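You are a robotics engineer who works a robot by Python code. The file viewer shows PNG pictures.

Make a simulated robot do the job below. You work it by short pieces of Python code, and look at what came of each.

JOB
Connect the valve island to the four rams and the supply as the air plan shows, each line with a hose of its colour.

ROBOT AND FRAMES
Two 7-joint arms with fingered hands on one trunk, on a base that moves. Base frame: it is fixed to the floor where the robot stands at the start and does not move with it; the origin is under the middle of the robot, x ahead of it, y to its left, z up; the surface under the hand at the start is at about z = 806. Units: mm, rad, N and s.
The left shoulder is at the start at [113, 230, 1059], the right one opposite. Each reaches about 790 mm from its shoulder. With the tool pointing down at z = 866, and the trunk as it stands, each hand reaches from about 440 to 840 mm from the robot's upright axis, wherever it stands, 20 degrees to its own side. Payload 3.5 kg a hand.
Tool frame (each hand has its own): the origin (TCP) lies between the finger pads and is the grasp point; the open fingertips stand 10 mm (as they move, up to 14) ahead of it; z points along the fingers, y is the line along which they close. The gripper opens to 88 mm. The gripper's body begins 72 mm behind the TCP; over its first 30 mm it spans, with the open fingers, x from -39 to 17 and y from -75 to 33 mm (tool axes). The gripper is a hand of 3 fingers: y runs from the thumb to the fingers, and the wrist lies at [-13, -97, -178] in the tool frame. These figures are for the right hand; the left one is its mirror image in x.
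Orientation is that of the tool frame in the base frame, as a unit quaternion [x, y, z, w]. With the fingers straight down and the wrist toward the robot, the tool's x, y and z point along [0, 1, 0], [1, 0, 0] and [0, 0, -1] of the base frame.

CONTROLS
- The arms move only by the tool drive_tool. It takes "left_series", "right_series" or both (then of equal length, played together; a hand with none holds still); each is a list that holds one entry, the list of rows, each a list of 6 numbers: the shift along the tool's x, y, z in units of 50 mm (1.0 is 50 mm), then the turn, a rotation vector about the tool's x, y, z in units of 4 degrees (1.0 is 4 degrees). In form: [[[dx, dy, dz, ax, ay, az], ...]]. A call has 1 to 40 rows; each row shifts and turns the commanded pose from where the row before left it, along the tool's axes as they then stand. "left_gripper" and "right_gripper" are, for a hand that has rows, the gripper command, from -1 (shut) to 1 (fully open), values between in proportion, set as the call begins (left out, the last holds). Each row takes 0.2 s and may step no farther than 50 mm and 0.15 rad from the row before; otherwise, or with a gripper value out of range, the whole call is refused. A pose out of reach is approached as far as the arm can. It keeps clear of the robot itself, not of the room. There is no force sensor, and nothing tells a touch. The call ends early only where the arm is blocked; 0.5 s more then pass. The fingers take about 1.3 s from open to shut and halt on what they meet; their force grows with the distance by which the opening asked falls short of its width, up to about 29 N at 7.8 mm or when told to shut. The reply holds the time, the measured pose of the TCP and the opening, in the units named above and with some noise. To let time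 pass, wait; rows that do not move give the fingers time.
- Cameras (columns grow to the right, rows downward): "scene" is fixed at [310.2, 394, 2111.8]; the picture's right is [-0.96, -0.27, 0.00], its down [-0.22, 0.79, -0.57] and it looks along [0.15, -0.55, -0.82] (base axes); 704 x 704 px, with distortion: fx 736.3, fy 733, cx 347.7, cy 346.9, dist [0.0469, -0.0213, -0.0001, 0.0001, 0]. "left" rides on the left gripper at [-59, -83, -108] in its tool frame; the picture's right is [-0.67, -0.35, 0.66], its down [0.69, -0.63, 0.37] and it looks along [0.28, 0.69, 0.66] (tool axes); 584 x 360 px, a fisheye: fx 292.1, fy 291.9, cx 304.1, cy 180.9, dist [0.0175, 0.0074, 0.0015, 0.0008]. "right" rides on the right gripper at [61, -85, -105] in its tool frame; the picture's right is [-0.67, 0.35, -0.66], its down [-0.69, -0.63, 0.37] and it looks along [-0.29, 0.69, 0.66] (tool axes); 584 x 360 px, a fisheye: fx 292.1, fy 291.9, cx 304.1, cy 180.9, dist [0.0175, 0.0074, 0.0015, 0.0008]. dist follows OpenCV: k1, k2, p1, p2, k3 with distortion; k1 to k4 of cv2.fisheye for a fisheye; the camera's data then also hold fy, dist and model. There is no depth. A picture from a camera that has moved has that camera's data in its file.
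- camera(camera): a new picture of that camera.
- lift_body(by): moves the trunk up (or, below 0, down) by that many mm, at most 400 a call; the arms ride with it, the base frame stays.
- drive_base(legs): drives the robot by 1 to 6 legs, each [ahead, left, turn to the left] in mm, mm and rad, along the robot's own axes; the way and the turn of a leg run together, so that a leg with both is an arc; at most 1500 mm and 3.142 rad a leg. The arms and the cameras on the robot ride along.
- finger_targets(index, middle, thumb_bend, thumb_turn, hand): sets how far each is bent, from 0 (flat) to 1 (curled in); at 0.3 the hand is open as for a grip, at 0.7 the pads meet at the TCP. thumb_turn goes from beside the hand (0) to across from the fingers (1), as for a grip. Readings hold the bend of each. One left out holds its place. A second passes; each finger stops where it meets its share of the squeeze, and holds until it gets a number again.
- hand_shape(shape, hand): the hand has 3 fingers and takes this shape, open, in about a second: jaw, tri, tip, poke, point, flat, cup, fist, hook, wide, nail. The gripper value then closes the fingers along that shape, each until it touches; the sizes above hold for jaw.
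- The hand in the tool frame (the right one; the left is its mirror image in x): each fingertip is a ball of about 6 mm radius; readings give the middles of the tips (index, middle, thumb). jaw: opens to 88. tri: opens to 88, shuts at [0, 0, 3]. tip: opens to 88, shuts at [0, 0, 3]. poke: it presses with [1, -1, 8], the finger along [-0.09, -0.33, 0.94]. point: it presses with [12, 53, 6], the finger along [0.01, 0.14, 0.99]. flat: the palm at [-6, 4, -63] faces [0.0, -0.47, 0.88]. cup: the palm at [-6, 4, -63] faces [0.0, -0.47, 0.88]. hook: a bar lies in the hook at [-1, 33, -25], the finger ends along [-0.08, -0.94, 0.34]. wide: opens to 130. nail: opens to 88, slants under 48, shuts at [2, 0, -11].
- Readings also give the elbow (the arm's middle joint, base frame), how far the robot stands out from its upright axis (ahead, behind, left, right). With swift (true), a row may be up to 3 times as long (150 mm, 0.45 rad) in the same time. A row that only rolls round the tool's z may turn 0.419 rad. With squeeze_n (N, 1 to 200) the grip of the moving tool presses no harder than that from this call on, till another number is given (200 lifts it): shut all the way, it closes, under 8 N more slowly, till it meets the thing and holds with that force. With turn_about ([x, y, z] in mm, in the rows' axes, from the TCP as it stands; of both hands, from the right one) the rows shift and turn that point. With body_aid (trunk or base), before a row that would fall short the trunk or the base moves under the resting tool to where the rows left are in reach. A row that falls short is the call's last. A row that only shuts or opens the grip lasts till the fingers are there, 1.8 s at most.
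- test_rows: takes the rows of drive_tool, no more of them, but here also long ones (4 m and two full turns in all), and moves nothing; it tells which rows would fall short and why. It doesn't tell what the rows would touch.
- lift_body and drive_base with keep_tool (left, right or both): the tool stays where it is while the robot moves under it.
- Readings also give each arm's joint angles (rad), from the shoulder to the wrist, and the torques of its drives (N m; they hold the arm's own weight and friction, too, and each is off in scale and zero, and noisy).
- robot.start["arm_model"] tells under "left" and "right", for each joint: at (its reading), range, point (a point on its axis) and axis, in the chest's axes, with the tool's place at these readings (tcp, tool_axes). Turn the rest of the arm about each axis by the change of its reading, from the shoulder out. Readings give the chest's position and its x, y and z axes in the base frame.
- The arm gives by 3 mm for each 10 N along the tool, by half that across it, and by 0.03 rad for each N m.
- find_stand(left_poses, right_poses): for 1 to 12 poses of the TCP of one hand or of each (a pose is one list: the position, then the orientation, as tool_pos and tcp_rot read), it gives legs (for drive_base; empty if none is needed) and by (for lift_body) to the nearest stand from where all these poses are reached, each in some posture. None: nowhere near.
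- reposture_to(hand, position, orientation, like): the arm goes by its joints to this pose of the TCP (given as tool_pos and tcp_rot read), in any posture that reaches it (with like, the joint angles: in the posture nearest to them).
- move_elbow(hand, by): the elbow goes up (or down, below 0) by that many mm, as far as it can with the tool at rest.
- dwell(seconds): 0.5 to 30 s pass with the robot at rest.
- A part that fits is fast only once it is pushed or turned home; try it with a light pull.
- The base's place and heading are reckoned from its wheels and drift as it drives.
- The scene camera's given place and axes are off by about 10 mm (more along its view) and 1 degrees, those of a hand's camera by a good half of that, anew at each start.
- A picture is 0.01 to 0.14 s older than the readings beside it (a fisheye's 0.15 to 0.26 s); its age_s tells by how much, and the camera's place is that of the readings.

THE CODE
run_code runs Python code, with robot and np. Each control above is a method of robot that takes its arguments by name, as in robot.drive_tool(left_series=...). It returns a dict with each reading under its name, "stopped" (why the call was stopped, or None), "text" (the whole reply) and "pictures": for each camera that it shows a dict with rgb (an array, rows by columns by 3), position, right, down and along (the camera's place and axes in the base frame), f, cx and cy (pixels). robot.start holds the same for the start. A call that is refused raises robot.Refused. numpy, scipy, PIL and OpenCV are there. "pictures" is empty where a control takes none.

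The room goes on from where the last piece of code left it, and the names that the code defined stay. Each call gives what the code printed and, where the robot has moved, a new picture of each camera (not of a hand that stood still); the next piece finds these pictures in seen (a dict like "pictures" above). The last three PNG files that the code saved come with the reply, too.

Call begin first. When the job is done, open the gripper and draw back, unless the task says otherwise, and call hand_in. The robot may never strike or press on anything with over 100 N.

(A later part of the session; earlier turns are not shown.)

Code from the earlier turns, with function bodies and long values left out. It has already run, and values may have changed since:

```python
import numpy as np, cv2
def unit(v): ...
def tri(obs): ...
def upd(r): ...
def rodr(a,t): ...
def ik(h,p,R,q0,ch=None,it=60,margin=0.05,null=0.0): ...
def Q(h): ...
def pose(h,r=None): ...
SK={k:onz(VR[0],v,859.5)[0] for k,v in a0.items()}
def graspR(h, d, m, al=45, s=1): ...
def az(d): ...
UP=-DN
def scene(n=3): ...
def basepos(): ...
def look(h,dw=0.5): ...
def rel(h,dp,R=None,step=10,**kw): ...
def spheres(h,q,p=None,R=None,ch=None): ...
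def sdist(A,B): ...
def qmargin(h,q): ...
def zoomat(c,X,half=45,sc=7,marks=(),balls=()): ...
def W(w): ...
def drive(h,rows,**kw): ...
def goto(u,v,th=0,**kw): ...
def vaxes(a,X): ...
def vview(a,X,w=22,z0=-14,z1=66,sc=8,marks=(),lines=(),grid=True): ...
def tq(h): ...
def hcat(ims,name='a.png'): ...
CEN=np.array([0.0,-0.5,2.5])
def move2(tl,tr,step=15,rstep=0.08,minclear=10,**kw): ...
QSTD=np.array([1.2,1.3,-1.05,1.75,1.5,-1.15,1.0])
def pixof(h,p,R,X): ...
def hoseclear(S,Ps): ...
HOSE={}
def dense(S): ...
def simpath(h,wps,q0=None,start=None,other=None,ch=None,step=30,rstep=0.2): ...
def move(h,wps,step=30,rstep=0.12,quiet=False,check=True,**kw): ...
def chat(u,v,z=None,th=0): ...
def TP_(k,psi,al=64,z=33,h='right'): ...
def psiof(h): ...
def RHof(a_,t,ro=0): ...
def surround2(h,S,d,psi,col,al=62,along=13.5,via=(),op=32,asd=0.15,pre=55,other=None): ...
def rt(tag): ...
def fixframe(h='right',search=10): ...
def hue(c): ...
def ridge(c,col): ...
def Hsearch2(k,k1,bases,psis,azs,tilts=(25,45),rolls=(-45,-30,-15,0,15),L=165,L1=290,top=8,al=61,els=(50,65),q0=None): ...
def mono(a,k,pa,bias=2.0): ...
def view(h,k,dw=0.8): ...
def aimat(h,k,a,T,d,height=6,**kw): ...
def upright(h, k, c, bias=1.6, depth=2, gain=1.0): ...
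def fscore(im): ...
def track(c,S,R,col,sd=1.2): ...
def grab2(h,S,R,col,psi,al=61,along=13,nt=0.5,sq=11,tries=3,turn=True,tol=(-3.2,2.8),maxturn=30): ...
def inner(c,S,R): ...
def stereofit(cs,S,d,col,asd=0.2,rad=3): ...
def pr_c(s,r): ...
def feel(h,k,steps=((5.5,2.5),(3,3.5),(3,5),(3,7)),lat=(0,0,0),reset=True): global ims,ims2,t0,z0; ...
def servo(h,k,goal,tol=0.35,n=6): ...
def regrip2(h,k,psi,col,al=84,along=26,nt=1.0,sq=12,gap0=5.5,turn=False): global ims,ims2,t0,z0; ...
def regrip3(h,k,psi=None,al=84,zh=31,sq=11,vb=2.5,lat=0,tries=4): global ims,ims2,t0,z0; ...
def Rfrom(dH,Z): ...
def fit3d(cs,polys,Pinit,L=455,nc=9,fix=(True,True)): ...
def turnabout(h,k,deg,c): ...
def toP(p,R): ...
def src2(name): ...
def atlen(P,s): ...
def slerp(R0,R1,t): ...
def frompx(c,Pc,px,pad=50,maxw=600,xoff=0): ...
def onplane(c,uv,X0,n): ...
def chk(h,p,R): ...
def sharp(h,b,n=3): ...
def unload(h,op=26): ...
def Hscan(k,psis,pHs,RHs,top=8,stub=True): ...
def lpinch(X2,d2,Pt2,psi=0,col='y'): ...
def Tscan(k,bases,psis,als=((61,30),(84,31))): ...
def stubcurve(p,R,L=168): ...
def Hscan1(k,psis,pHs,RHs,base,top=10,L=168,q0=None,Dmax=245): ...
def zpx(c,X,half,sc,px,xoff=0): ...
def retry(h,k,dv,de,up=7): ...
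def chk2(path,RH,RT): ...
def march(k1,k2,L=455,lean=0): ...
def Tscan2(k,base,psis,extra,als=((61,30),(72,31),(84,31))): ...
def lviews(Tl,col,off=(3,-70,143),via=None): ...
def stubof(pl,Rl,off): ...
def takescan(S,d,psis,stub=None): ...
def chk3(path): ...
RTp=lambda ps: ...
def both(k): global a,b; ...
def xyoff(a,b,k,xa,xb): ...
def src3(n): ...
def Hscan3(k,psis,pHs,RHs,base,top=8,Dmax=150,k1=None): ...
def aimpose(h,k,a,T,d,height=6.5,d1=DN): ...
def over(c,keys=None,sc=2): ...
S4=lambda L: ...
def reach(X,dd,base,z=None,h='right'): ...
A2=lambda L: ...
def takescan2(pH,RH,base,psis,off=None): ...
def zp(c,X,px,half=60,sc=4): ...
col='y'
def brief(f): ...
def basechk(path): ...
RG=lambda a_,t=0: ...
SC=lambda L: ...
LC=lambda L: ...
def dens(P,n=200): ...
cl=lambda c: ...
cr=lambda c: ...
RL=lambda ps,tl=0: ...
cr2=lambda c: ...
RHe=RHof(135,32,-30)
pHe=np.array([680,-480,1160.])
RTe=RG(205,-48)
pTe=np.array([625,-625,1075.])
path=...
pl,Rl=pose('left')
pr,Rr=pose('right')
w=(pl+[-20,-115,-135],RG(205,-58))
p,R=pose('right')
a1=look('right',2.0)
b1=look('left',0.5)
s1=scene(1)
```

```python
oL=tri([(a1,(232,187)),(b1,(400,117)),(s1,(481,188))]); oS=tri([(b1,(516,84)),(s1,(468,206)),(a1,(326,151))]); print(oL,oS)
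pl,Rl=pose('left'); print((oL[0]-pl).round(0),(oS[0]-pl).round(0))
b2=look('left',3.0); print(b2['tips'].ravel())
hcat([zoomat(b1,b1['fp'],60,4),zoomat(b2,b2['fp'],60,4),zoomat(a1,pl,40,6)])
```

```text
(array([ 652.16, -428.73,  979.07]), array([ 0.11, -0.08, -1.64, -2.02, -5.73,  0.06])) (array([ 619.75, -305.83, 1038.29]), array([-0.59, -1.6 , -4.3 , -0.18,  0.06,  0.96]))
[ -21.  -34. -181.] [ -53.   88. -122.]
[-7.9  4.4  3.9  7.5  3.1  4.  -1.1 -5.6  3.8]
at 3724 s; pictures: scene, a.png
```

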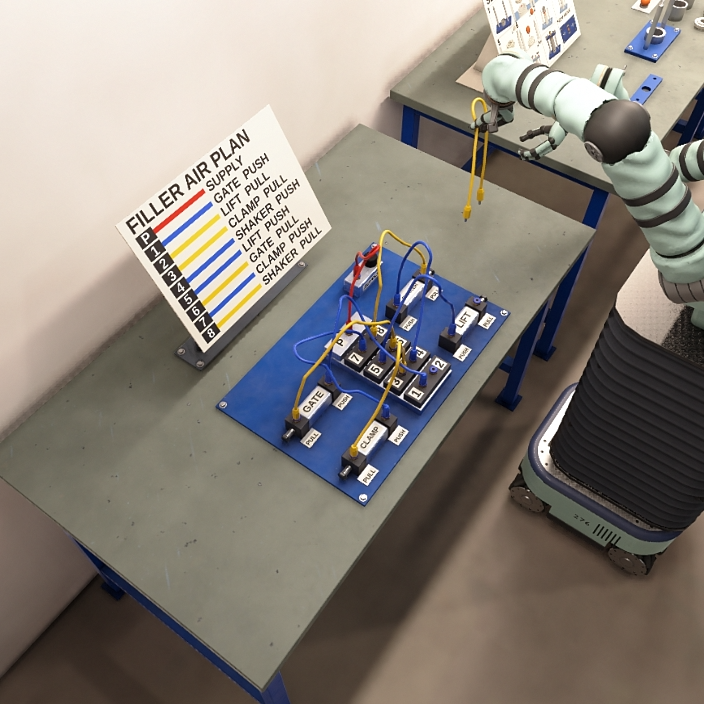

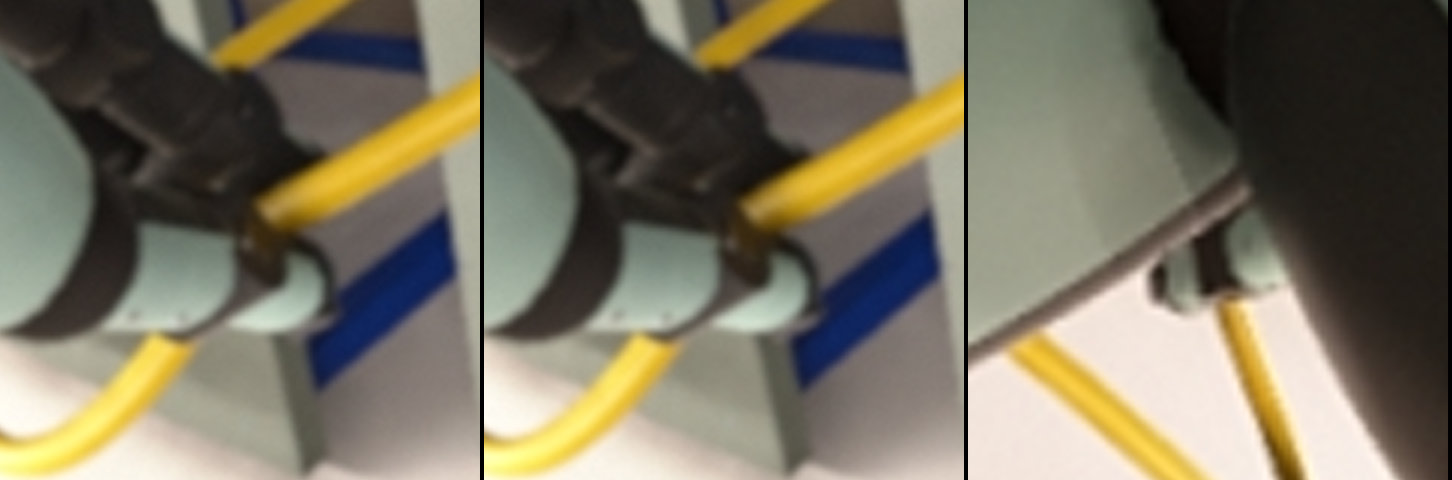

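```python
offS0=oS[0]-pl; offL0=oL[0]-pl
def offs(a_): return rodr(UP,np.radians(a_-135))@offS0
def offl(a_): return rodr(UP,np.radians(a_-135))@offL0
def scanA(k,psis,pHs,RHs,base,top=10,Dmax=235):
    out=[]; Ps=list(HOSE.values()); ch=chat(*base)
    for psiT in psis:
        pT,RT=TP_(k,psiT,61,30); qT=ik('right',pT,RT,QSTD,ch,it=60,null=0.2)[0]; ST_=spheres('right',qT,pT,RT,ch)
        pR,RR=TP_(k,psiT,81,31); qR=ik('right',pR,RR,qT,ch,it=60,null=0.2)[0]; SR_=spheres('right',qR,pR,RR,ch); dT=dense(ST_); dR=dense(SR_)
        print('T',psiT,'m %.2f %.2f'%(qmargin('right',qT),qmargin('right',qR)),min([(round(hoseclear(dT,[v])),kk) for kk,v in HOSE.items()]),min([(round(hoseclear(dR,[v])),kk) for kk,v in HOSE.items()]))
        for pH in pHs:
            pH=np.array(pH,float); D=np.linalg.norm(pH-SK[k]-[0,0,30])
            if D>Dmax: continue
            for RH_ in RHs:
                R_=RHof(*RH_); q,e,er=ik('left',pH,R_,Q('left'),ch,it=40,null=0.2)
                if e>2 or er>0.01: continue
                S_=spheres('left',q,pH,R_,ch); c1=sdist(S_,ST_); c2=sdist(S_,SR_); hc=min([(round(hoseclear(dense(S_),[v])),kk) for kk,v in HOSE.items()]); m=qmargin('left',q); st=stubof(pH,R_,offs(RH_[0]))
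                s1=min(hoseclear(dT,[st]),hoseclear(dR,[st])); s2=hoseclear(np.c_[st,np.full(len(st),5.)],Ps); dl=pH+offl(RH_[0])-SK[k]-[0,0,30]
                out.append((min(c1,50)/50+min(c2,40)/40+min(m,0.3)/0.3+min(hc[0],30)/30+min(s1,35)/35+min(s2,25)/25-0.006*np.linalg.norm(dl),psiT,pH,RH_,'m %.2f other %.0f %.0f stubT %.0f stubhose %.0f D %.0f'%(m,c1,c2,s1,s2,D),hc,dl.round(0),pixof('left',pH,R_,SK[k]+[0,0,10]).round(0)))
    out.sort(key=lambda x:-x[0])
    for o in out[:top]: print('%.2f'%o[0],*o[1:])
scanA('2',[-25,-45],[(u,v,z) for u in (490,515,540) for v in (-30,0,30) for z in (1075,1100)],[(135,32,-30),(155,30,-20),(135,30,0),(160,30,0)],(20,0))
```

```text
T -25 m 0.49 0.64 (5, '1') (9, '1')
T -45 m 0.52 0.58 (8, '1') (14, '3')
5.88 -25 [ 540.    0. 1075.] (135, 30, 0) m 0.82 other 60 39 stubT 53 stubhose 28 D 189 (42, '5') [13. -6.  2.] [471. 166.]
5.85 -45 [ 540.    0. 1075.] (135, 30, 0) m 0.82 other 58 38 stubT 53 stubhose 28 D 189 (42, '5') [13. -6.  2.] [471. 166.]
5.82 -25 [ 540.    0. 1100.] (135, 30, 0) m 0.84 other 75 47 stubT 61 stubhose 33 D 213 (47, '5') [13. -6. 27.] [482. 166.]
5.82 -45 [ 540.    0. 1100.] (135, 30, 0) m 0.84 other 72 45 stubT 61 stubhose 33 D 213 (47, '5') [13. -6. 27.] [482. 166.]
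5.80 -25 [ 515.   30. 1100.] (155, 30, -20) m 0.37 other 66 48 stubT 79 stubhose 51 D 217 (40, '3') [ 1. 19. 27.] [422. 128.]
5.80 -45 [ 515.   30. 1100.] (155, 30, -20) m 0.37 other 58 41 stubT 57 stubhose 51 D 217 (40, '3') [ 1. 19. 27.] [422. 128.]
5.80 -25 [ 515.   30. 1100.] (160, 30, 0) m 0.60 other 74 56 stubT 74 stubhose 53 D 217 (36, '3') [ 5. 18. 27.] [467. 170.]
5.80 -45 [ 515.   30. 1100.] (160, 30, 0) m 0.60 other 64 48 stubT 52 stubhose 53 D 217 (36, '3') [ 5. 18. 27.] [467. 170.]
5.79 -25 [ 490.   30. 1075.] (160, 30, 0) m 0.49 other 47 42 stubT 62 stubhose 60 D 193 (35, '3') [-20.  18.   2.] [449. 192.]
5.77 -25 [ 515.   30. 1100.] (135, 32, -30) m 0.47 other 61 47 stubT 88 stubhose 39 D 217 (44, '3') [-12.  24.  27.] [400. 117.]
at 3724 s; pictures: none, as the robot has not moved
```

```python
Tscan2('2',(20,0),[-35,-45,-55,-62],{},als=((61,30),(61,45),(80,31)))
goto(25,-470)
pl,Rl=pose('left'); pr,Rr=pose('right'); RH=RHof(145,30,-15); pH=np.array([605,-400,1190.]); offS=offs(145)
path=[(pl,Rl,pr,Rr),((pl+pH)/2,slerp(Rl,RH,0.5),np.array([515,-510,1045.]),slerp(Rr,RTp(-45),0.5)),(pH,RH,np.array([505,-470,1040.]),RTp(-45))]
chk3(path); print(pH+offl(145))
```

```text
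2 -35  | al61 m0.49 1:6 | al61 m0.48  | al80 m0.59 1:11
2 -45  | al61 m0.52 1:8 | al61 m0.50  | al80 m0.57 1:14 3:14
2 -55  | al61 m0.57 1:11 3:13 | al61 m0.55 3:14 | al80 m0.57 3:14
2 -62  | al61 m0.62 1:14 3:12 | al61 m0.60 3:14 | al80 m0.57 
base (array([  28.63, -468.89]), np.float64(-0.3133684842590901)) None
[ 598.61 -389.16 1159.9 ] [ 538. -519. 1052.] e 0 0 m 0.78 0.50 other 110 (214, '4') (315, '8') D 171 stub 145
[ 601.8  -394.58 1174.95] [ 515. -510. 1045.] e 0 0 m 0.93 0.30 other 108 (221, '4') (308, '8') D 185 stub 128
[ 605. -400. 1190.] [ 505. -470. 1040.] e 0 0 m 0.98 0.50 other 97 (227, '4') (272, '8') D 182 stub 78
[ 590.33 -437.54 1008.57]
at 3726 s; pictures: scene, right, left
```

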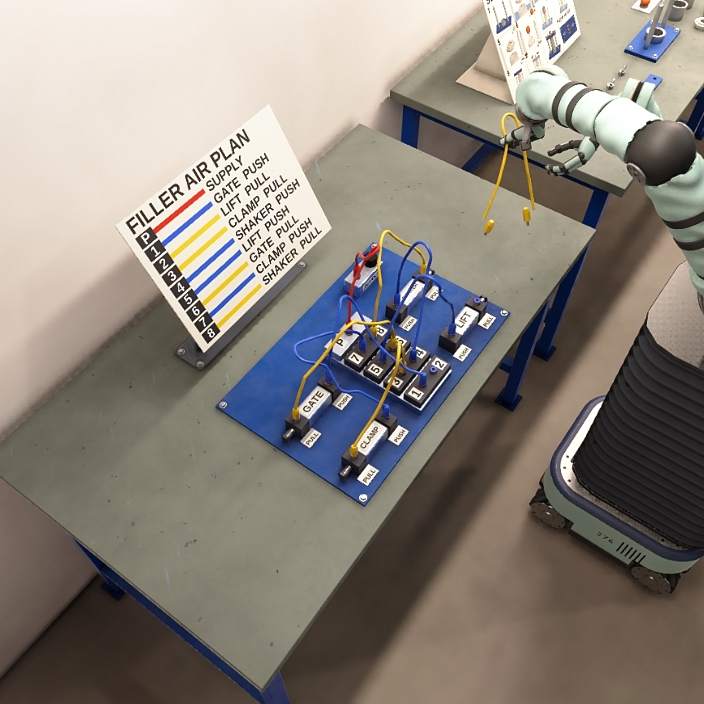

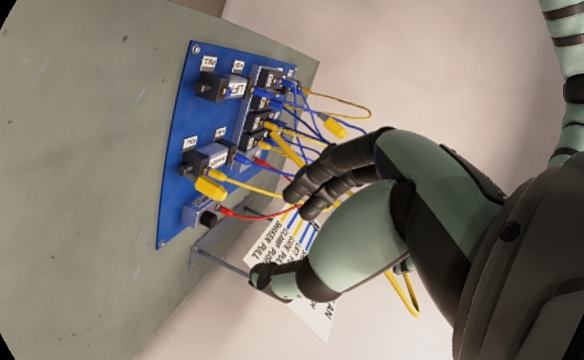

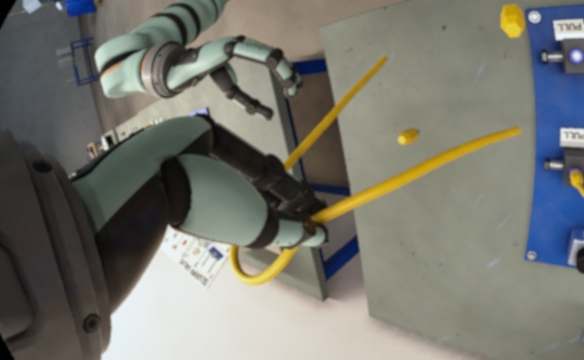

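```python
b1=look('left',4.0); print(b1['tips'].ravel())
for w in path[1:]:
    move2((w[0],w[1]),(w[2],w[3]),step=8,rstep=0.07)
a1=look('right',3.0); b2=look('left',0.5); print(b2['tips'].ravel())
move('right',[(np.array([512,-425,1045.]),RTp(-50))],step=10,grip=W(32)); a2=look('right',1.0)
Tl=pH+offl(145)
hcat([b1['rgb'],b2['rgb']],'b.png')
hcat([zoomat(a1,Tl,60,4),zoomat(a2,Tl,60,4),zoomat(b2,Tl,60,4)])
```

```text
[-7.9  4.4  3.9  7.5  3.1  4.  -1.  -6.1  4.3]
move2 clear 108 171 [-0.64 -0.35 -0.15] [-0.03  1.69 -0.2 ]
move2 clear 97 157 [ 0.83 -0.03  0.5 ] [ 0.96 -1.02  0.3 ]
[-7.9  4.4  3.9  7.5  3.1  4.  -1.  -6.1  4.3]
right at [ 510.38 -426.51 1046.1 ] err [-1.62 -1.51  1.1 ] rot 0.5 w 32.1 margin 0.32
at 3744 s; pictures: scene, right, left, b.png, a.png
```

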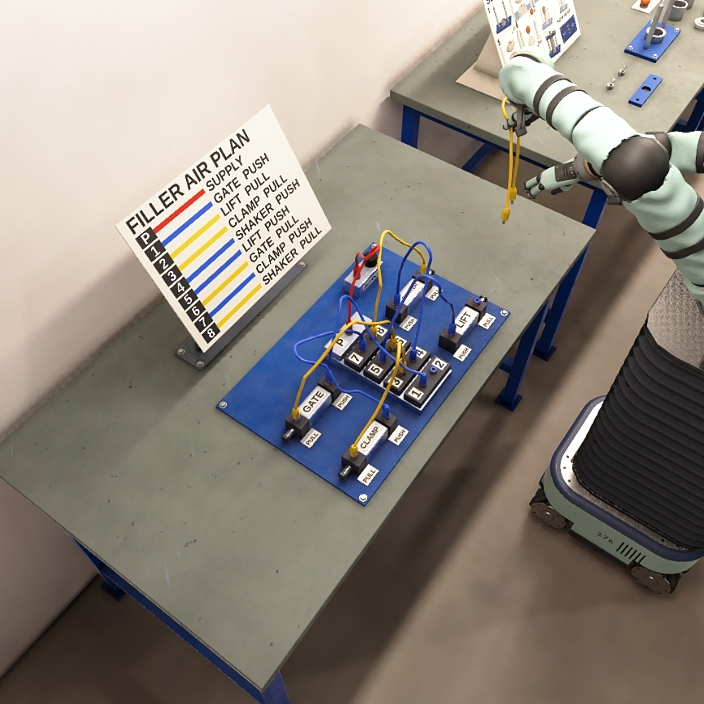

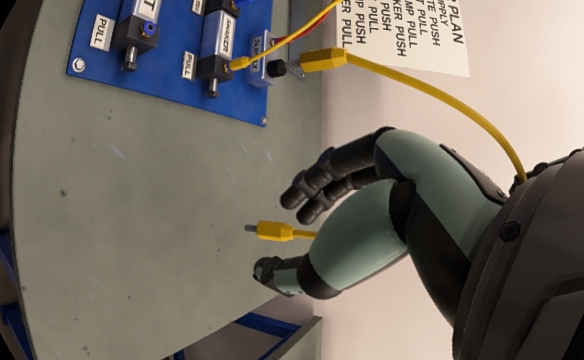

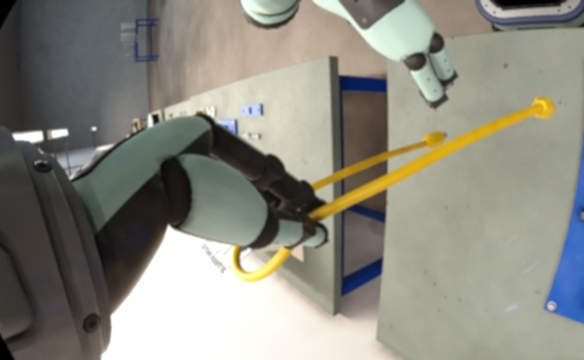

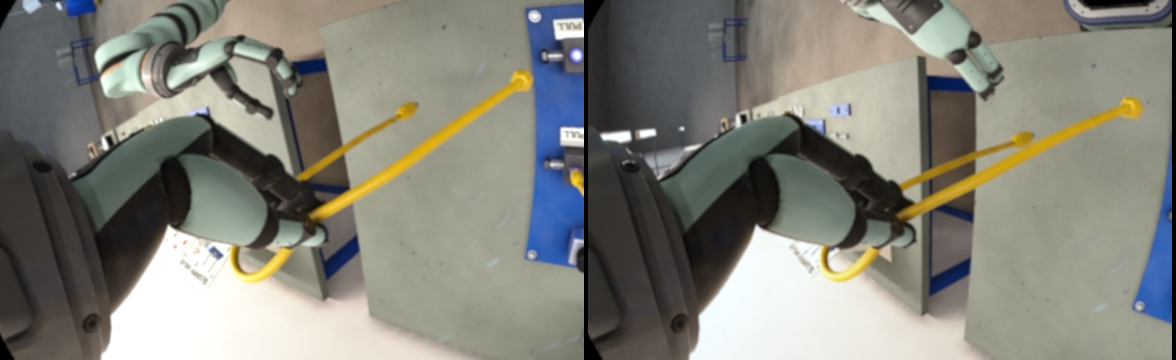

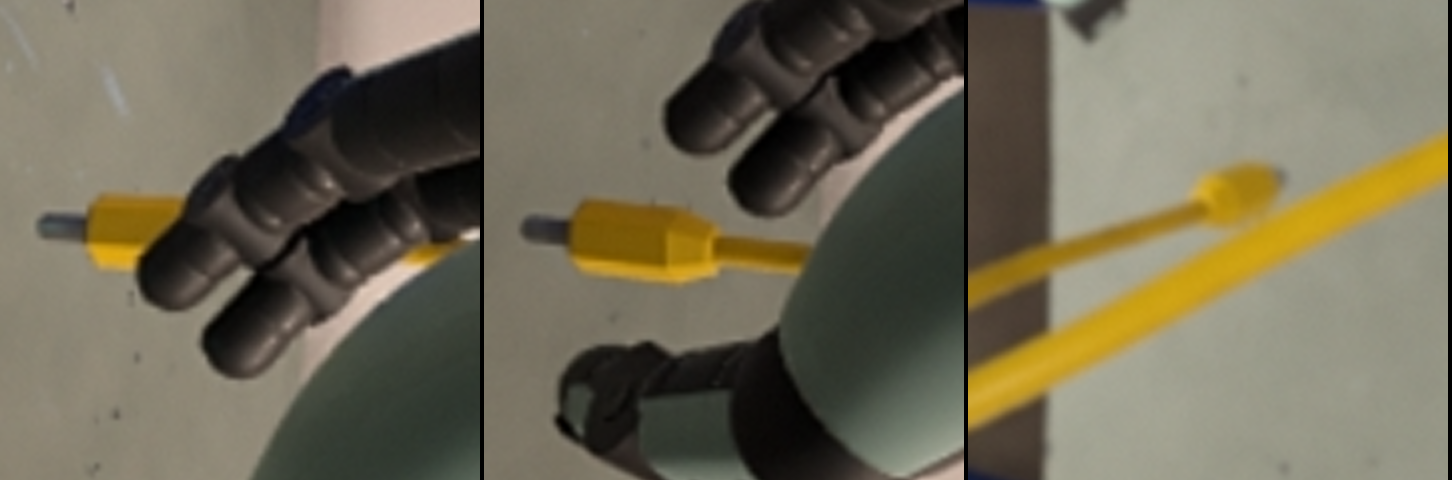

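```python
o=tri([(a2,zp(a2,Tl,(234,250))),(b2,zp(b2,Tl,(237,205)))]); o2=tri([(a1,zp(a1,Tl,(50,226))),(a2,zp(a2,Tl,(50,229))),(b2,zp(b2,Tl,(310,178)))]); oS=tri([(a2,(346,57)),(b2,(539,109))])
print(o,o2,oS); pl,Rl=pose('left'); print(o[0]-pl,oS[0]-pl)
offS=oS[0]-pl; d=unit(o2[0]-o[0]); S=o[0]+30*d; print(d,np.linalg.norm(o2[0]-o[0]))
takescan(S,d,[-35,-45,-55,-62],stubof(pl,Rl,offS))
```

```text
(array([ 581.17, -437.71, 1011.86]), array([-0.24, -0.44, -0.64,  0.05])) (array([ 576.29, -437.16,  969.72]), array([ 0.14,  0.62,  0.12, -0.28,  0.51, -0.29])) (array([ 542.33, -317.6 , 1067.3 ]), array([ 0.2 ,  0.73,  0.72, -0.31]))
[ -24.59  -37.86 -178.74] [ -63.43   82.25 -123.3 ]
[-0.11  0.01 -0.99] 42.42194811496467
-35 e 0.0 m 0.83 other 42 stub 56 hoses 194 env 185
-45 e 0.0 m 0.81 other 37 stub 46 hoses 194 env 184
-55 e 0.0 m 0.78 other 33 stub 35 hoses 195 env 184
-62 e 0.0 m 0.76 other 31 stub 27 hoses 196 env 184
at 3744 s; pictures: none, as the robot has not moved
```

```python
psi=-35
Rb=graspR('right',d,az(psi),61,1); pb=S-13.5*d-Rb@CEN
print(simpath('right',[(pb-Rb[:,2]*42,Rb),(pb,Rb)]))
out=surround2('right',S,d,psi,col,pre=42)
S,R=out[:2]
```

```text
{'err': 0.0, 'margin': 0.68, 'env': 188.28, 'other': 26.47, 'hose': 193.61, 'q': array([ 1.3 ,  0.37, -0.8 ,  1.61,  1.24, -1.79,  0.66])}
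plug [ 578.88 -437.96  980.83] [-0.11  0.01 -0.99] n,y,along [-4.48  0.41  1.29] d tool [0.46 0.   0.89] rms 0.20 [91] roll 32 [72, 70, 59, 75, 72]
at 3748 s; pictures: scene, right, a.png
```

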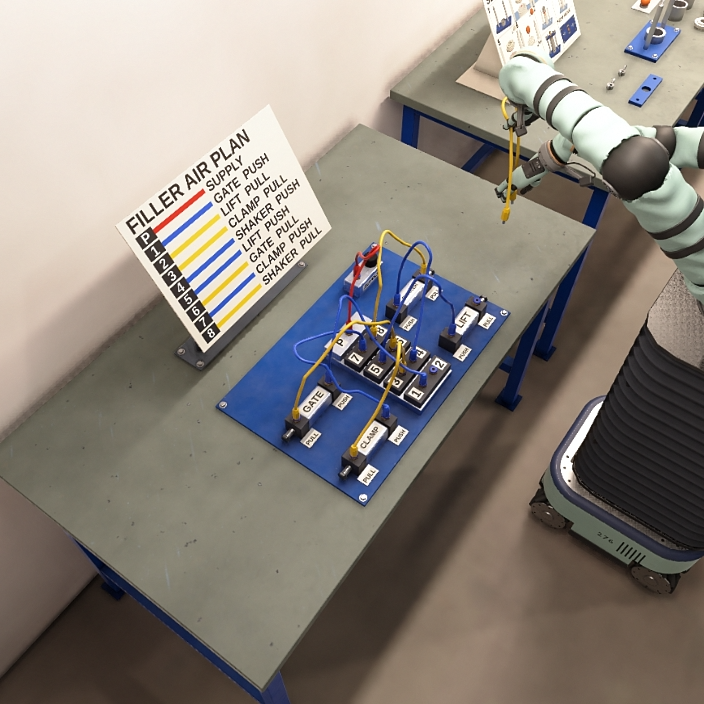

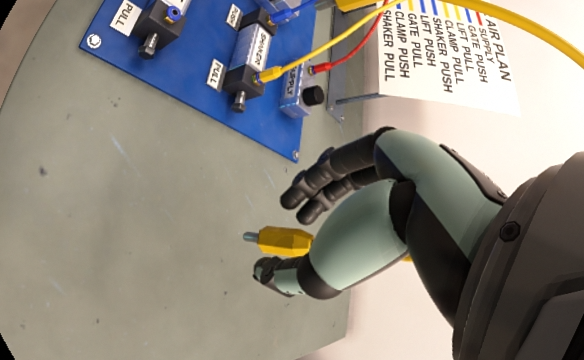

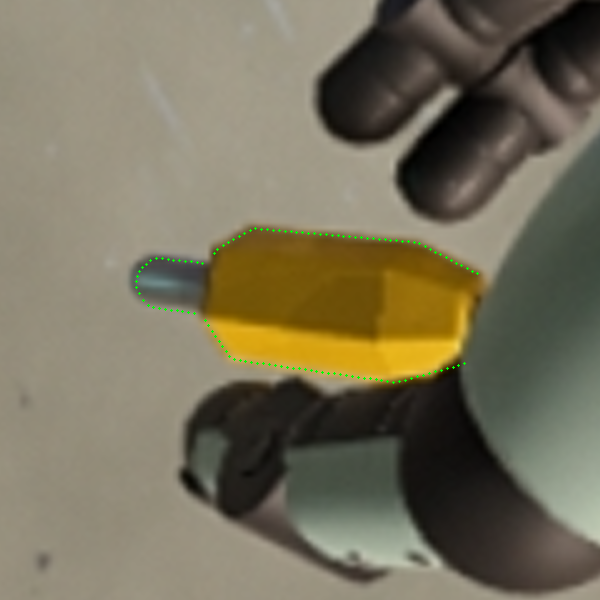

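```python
out=grab2('right',S,R,col,psi,nt=0.1,tol=(-1.8,2.6),rmax=0.4,maxturn=10)
print(pose('right'),psiof('right'))
```

```text
n,y,along [ 0.11  0.38 -0.85] rms 0.18 [131] d [ 0.51 -0.02  0.86] roll 33
closed [  8.2   7.7   4.3  -8.3   8.9   3.5  -0.1 -12.4   2.6] diff -1.2
firm [  7.    8.    3.2  -8.3   6.7   2.6   0.6 -11.5   2.1]
(array([ 579.26, -436.85,  995.  ]), array([[-0.77,  0.57,  0.29],
       [ 0.51,  0.82, -0.27],
       [-0.39, -0.06, -0.92]])) -35.03281133966575
at 3755 s; pictures: scene, right, a.png
```

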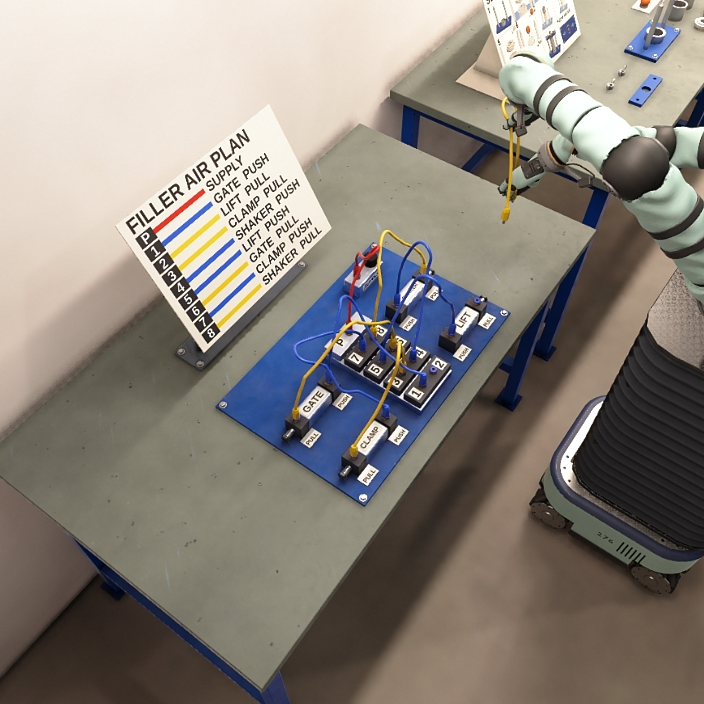

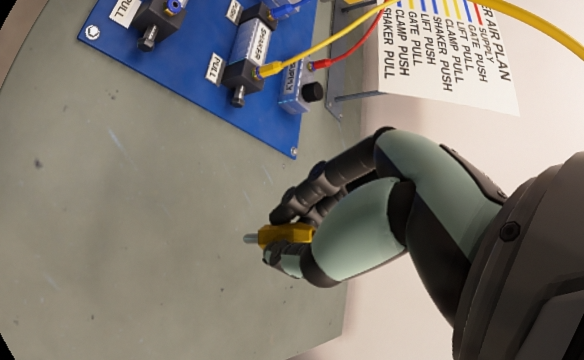

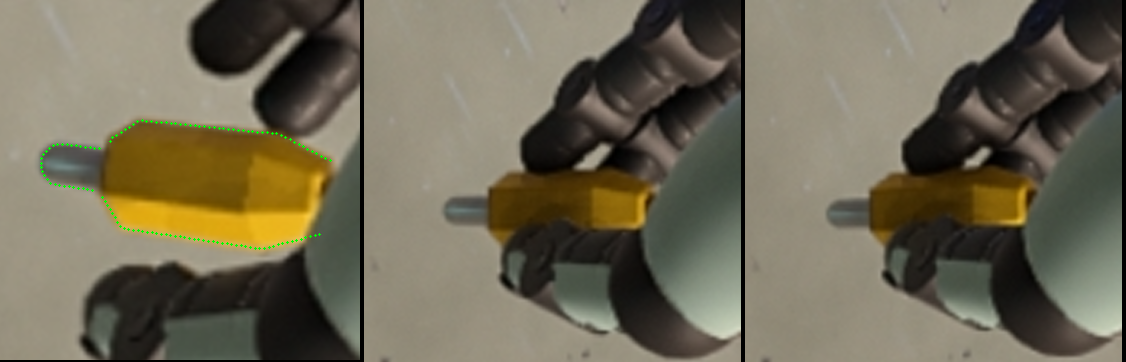

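```python
bp=np.r_[basepos()[0],0]
pl,Rl=pose('left'); pr,Rr=pose('right')
w=(bp+[527,25,1192],RH,bp+[505,-18,990],RTp(-48)); chk3([w])
move2((w[0],w[1]),(w[2],w[3]),step=8)
basechk([(-45,v) for v in (-470,-350,-250,-200,-150,-100,-50,0)])
```

```text
[ 556.04 -443.84 1192.  ] [ 534. -487.  990.] e 0 0 m 0.75 0.57 other 60 (273, '4') (252, '8') D 193 stub 57
move2 clear 44 189 [-1.4   0.02 -0.3 ] [0.27 0.3  0.5 ]
(-45, -470) [((310, '4'), 355), ((290, '8'), 179)]
(-45, -350) [((229, '4'), 323), ((213, '5'), 139)]
(-45, -250) [((162, '4'), 318), ((123, '5'), 123)]
(-45, -200) [((142, '4'), 318), ((83, '5'), 123)]
(-45, -150) [((124, '5'), 318), ((53, '5'), 123)]
(-45, -100) [((119, '5'), 315), ((42, '5'), 122)]
(-45, -50) [((123, '5'), 314), ((54, '5'), 118)]
(-45, 0) [((122, '3'), 314), ((55, '3'), 118)]
at 3757 s; pictures: scene, right, left
```

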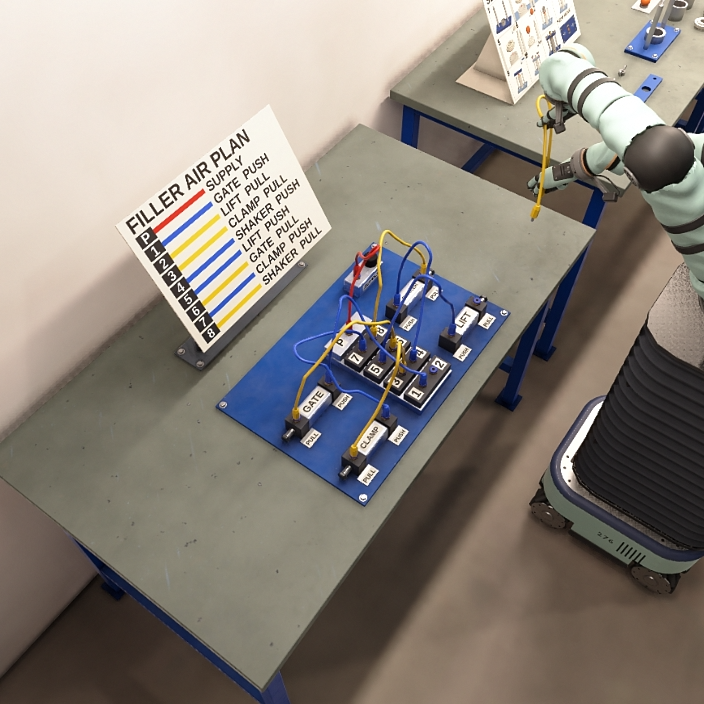

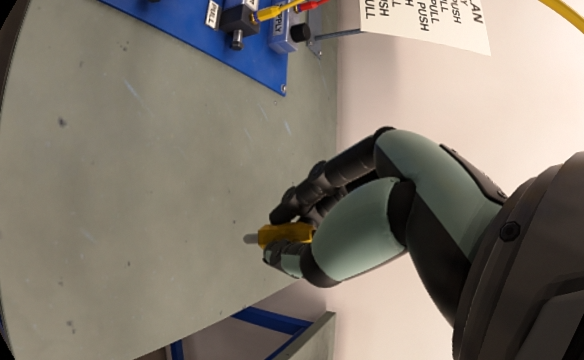

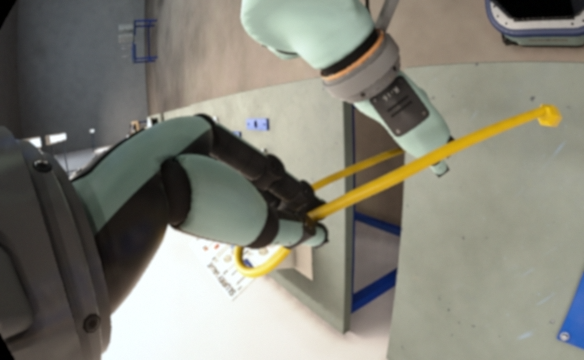

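```python
goto(-55,-470); goto(-55,-10)
upd(robot.dwell(seconds=2))
_=fixframe('right')
print(pose('left')[0],pose('right')[0]); b=look('left',0.5); a=look('right',0.5); print(b['tips'].ravel(),a['tips'].ravel())
hcat([over(a,['5','3','1','4'],sc=2)])
```

```text
base (array([ -57.4 , -467.79]), np.float64(0.08770197233248654)) None
base (array([-59.14, -19.19]), np.float64(-0.19877692523292534)) None
right refine [('2', 0.92)] [-0.98 -3.48 -0.87] 0.02
frame moved by [-0.98 -3.48  0.  ]
[ 472.25    0.8  1191.5 ] [452.78 -40.53 992.  ]
[-7.9  4.4  3.9  7.5  3.1  4.  -1.  -6.1  4.3] [  6.6   8.    3.4  -7.8   8.3   2.9   0.6 -11.5   2.1]
at 3787 s; pictures: scene, right, left, a.png
```

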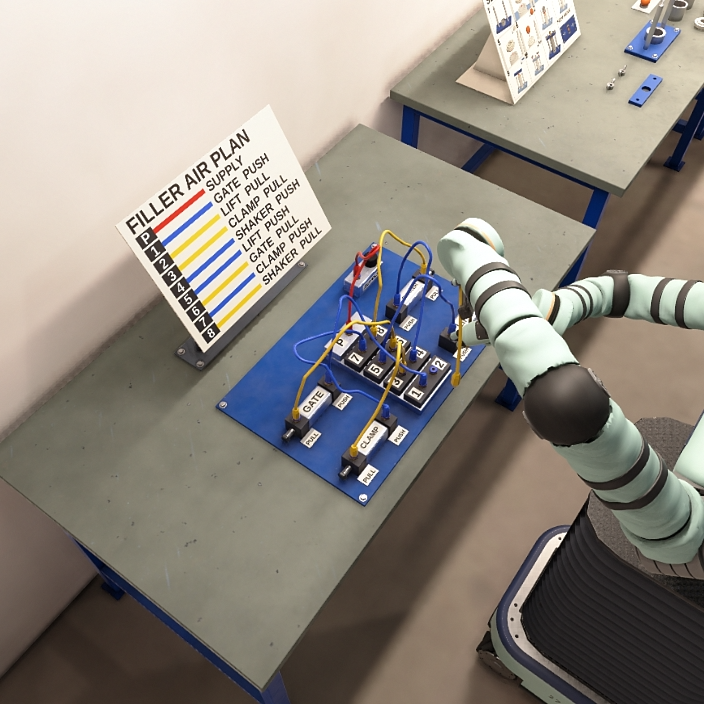

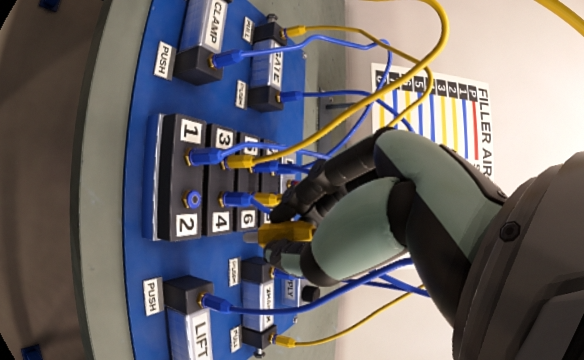

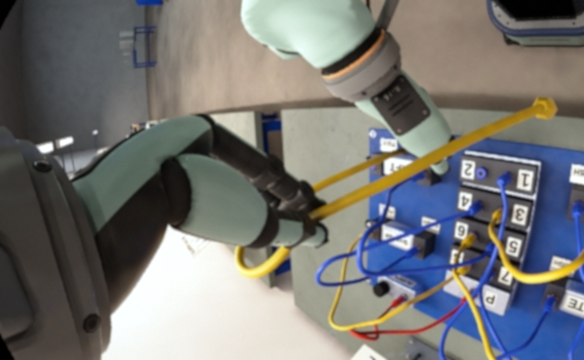

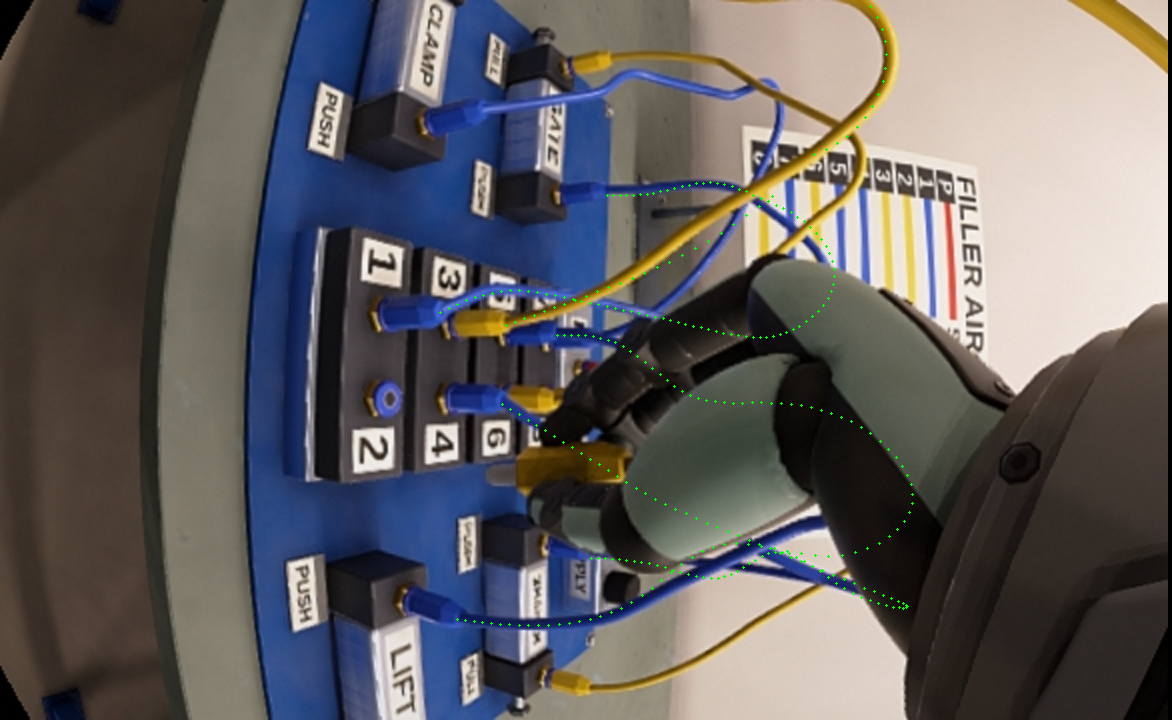

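```python
goto(10,-5,keep_tool='both'); _=fixframe('right')
k='2'; h='right'; psi=-50
pl,Rl=pose('left'); pr,Rr=pose('right'); pT,RT=TP_(k,psi,61,47); pH=np.array([522,10,1108.])
path=[(pl,Rl,pr,Rr),(np.array([500,5,1150.]),RH,np.array([485,-35,945.]),RT),(pH,RH,pT,RT)]
chk3(path)
```

```text
base (array([11.86, -4.24]), np.float64(0.1449977518455689)) None
right refine [('2', 0.92)] [-0.12 -0.09 -0.1 ] 0.0
frame moved by [-0.12 -0.09  0.  ]
[ 472.59    0.03 1192.4 ] [453. -42. 991.] e 0 0 m 0.67 0.29 other 58 (135, '5') (74, '3') D 192 stub 55
[ 500.    5. 1150.] [485. -35. 945.] e 0 0 m 0.77 0.44 other 54 (92, '5') (38, '3') D 195 stub 50
[ 522.   10. 1108.] [505. -27. 911.] e 0 0 m 0.80 0.57 other 52 (60, '3') (15, '3') D 187 stub 46
at 3789 s; pictures: scene
```

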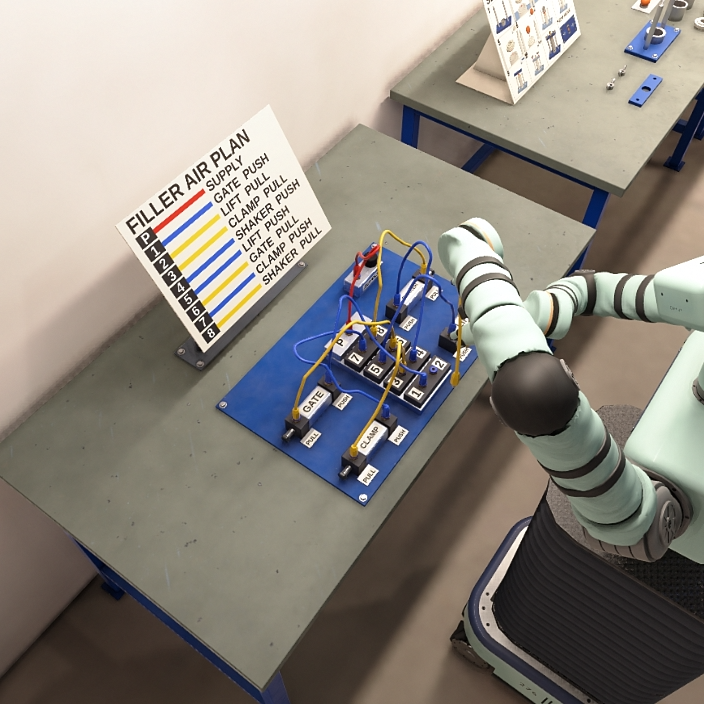

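```python
for w in path[1:]: move2((w[0],w[1]),(w[2],w[3]),step=9)
both(k)
hcat([vview(a,SK[k],z1=80,z0=-10,w=20,sc=10),vview(sharp('left',b,2),SK[k],z1=80,z0=-10,w=20,sc=10)])
```

```text
move2 clear 54 89 [-0.56  1.45  0.3 ] [-0.78  0.73  0.5 ]
move2 clear 52 54 [ 0.37 -1.57 -2.3 ] [0.96 0.45 1.14]
[  6.6   8.    3.4  -7.8   8.3   2.9   0.6 -11.5   2.1] clear 49 (array([-0.21, -0.98, -0.  ]), array([ 0.98, -0.21,  0.  ])) (array([-0.96, -0.28, -0.  ]), array([ 0.28, -0.96,  0.  ]))
at 3798 s; pictures: scene, right, left, a.png
```

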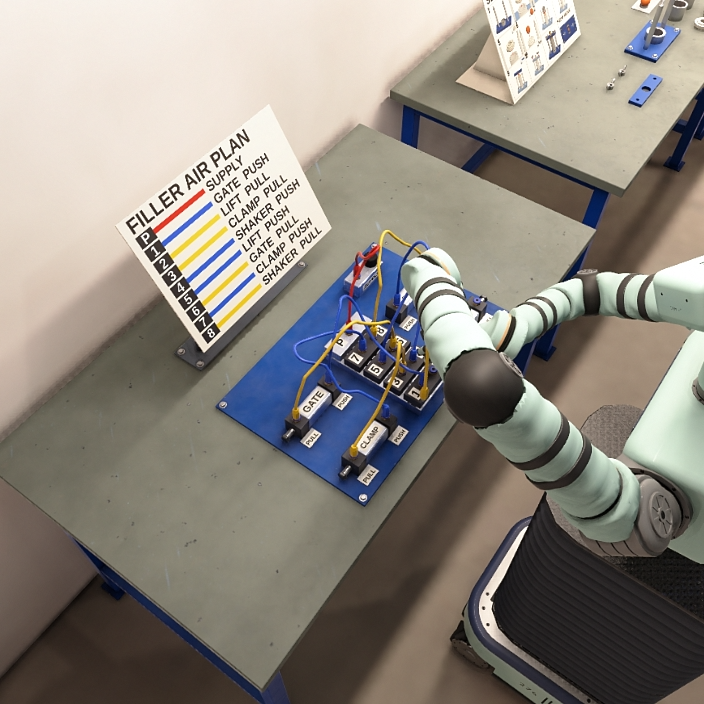

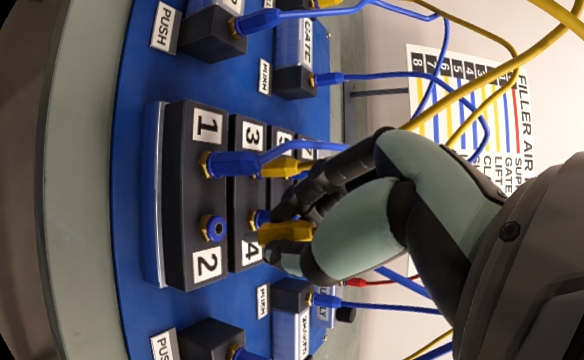

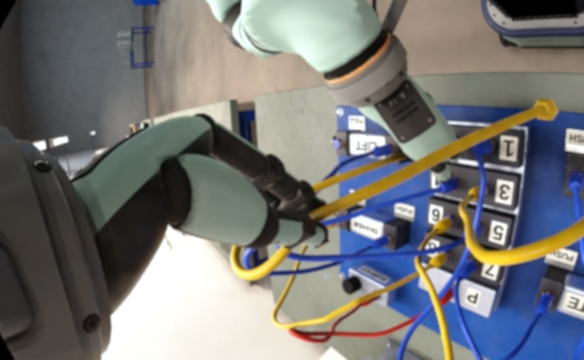

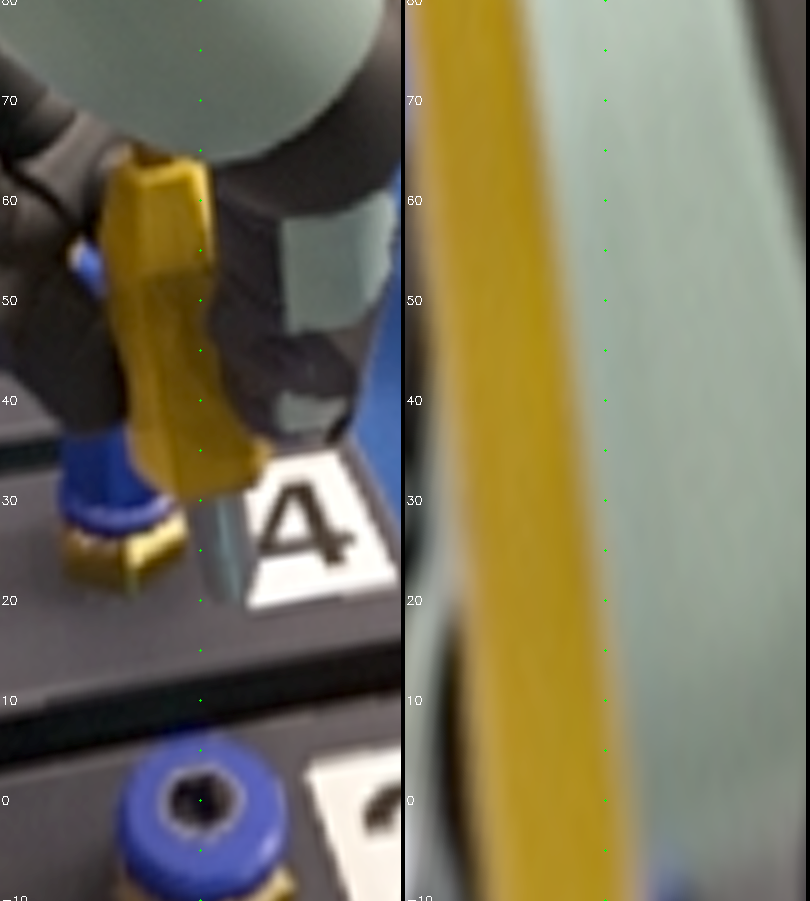

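```python
T,d=mono(a,k,(2.6,23.0,-3.7,65.3),bias=0)
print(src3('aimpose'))
```

```text
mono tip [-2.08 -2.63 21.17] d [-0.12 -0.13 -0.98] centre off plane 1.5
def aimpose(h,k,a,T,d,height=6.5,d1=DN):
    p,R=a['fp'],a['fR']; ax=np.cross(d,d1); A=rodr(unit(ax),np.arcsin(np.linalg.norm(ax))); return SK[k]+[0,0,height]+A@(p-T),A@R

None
at 3798 s; pictures: none, as the robot has not moved
```

```python
d=unit(d*[0.7,1,1])
pA,RA=aimpose(h,k,a,T,d,8); chk3([(pH-[0,0,10],RH,pA,RA),(pH-[0,0,20],RH,pA-[0,0,15],RA)])
rel('left',[0,0,-8],quiet=True)
aimat(h,k,a,T,d,8)
both(k)
hcat([vview(a,SK[k],z1=66,z0=-10,w=18,sc=11)])
```

```text
[ 522.   10. 1098.] [505. -28. 898.] e 0 0 m 0.78 0.51 other 70 (54, '3') (18, '3') D 189 stub 65
[ 522.   10. 1088.] [505. -28. 883.] e 0 0 m 0.78 0.53 other 74 (49, '3') (9, '1') D 194 stub 67
[  6.6   8.    3.4  -7.8   8.3   2.9  -0.7 -11.    1.7] clear 70 (array([-0.13, -0.99, -0.  ]), array([ 0.99, -0.13,  0.  ])) (array([-0.96, -0.28, -0.  ]), array([ 0.28, -0.96,  0.  ]))
at 3802 s; pictures: scene, right, left, a.png
```

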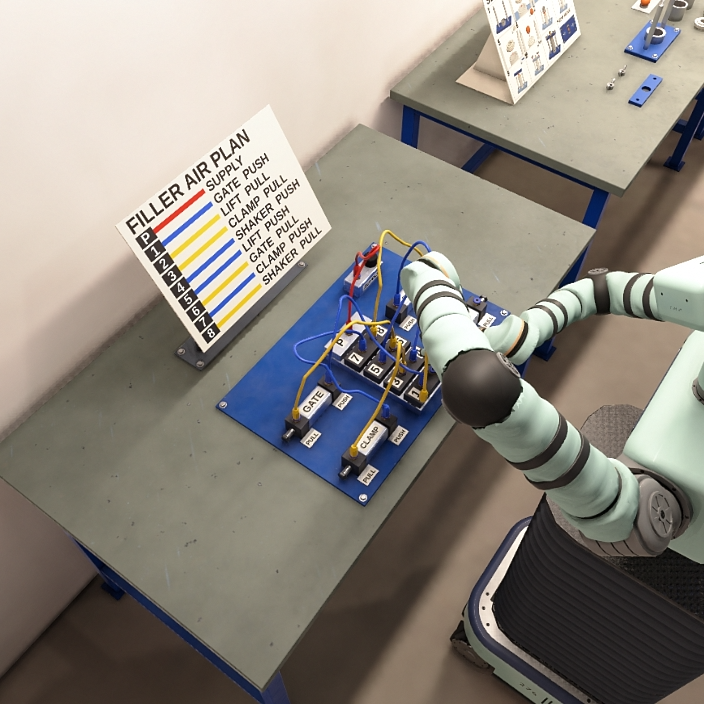

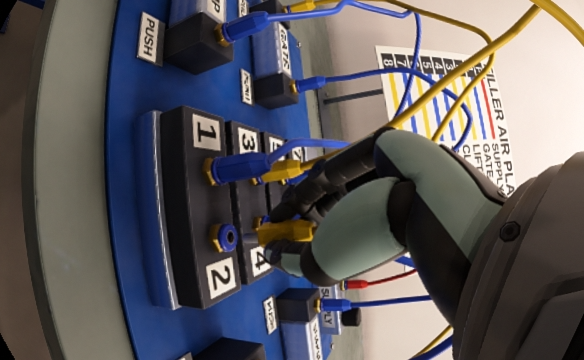

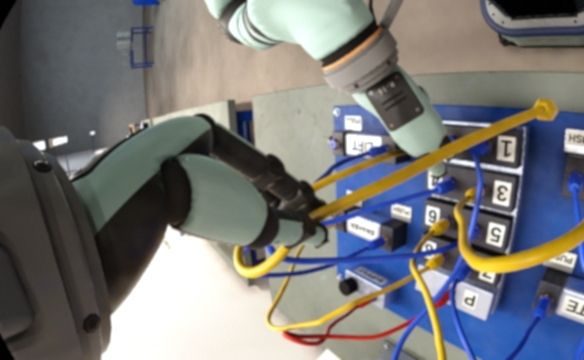

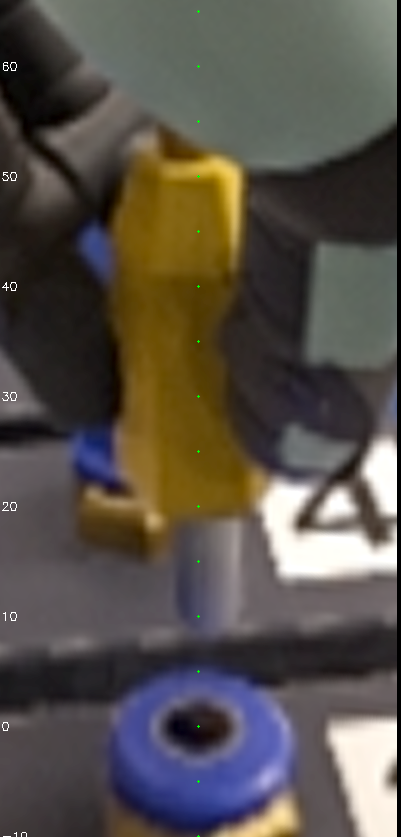

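```python
T,d=mono(a,k,(0.9,11.5,-0.8,53.0),bias=0)
e_,vd=vaxes(a,SK[k])
ray_=unit(T-a['position']); T=T+ray_*1.8
goal=a['fp']+(SK[k]+[0,0,4.5]-T)
c=servo(h,k,goal); im0=vview(c,SK[k],z1=50,z0=-12,w=12,sc=10)
rel('left',[0,0,-8],quiet=True)
c,F=feel(h,k)
```

```text
mono tip [-0.01 -1.02  8.55] d [-0.05 -0.04 -1.  ] centre off plane 1.5
servo 2 [ 0.3   0.02 -0.11]
dp [-0.78  0.67 -6.  ] F [-0.7 -0.7  0.6] [  8.    8.3 -11. ]
dp [-0.64  0.3  -9.5 ] F [-0.8 -1.   0.6] [  8.    8.3 -10.6]
dp [ -0.89   0.1  -10.9 ] F [-0.8 -0.2  2.6] [  7.7   6.9 -10.6]
dp [ -0.94  -0.35 -13.8 ] F [-0.4  0.3  5.8] [  7.7   6.9 -10.6]
at 3814 s; pictures: scene, right, left, a.png
```

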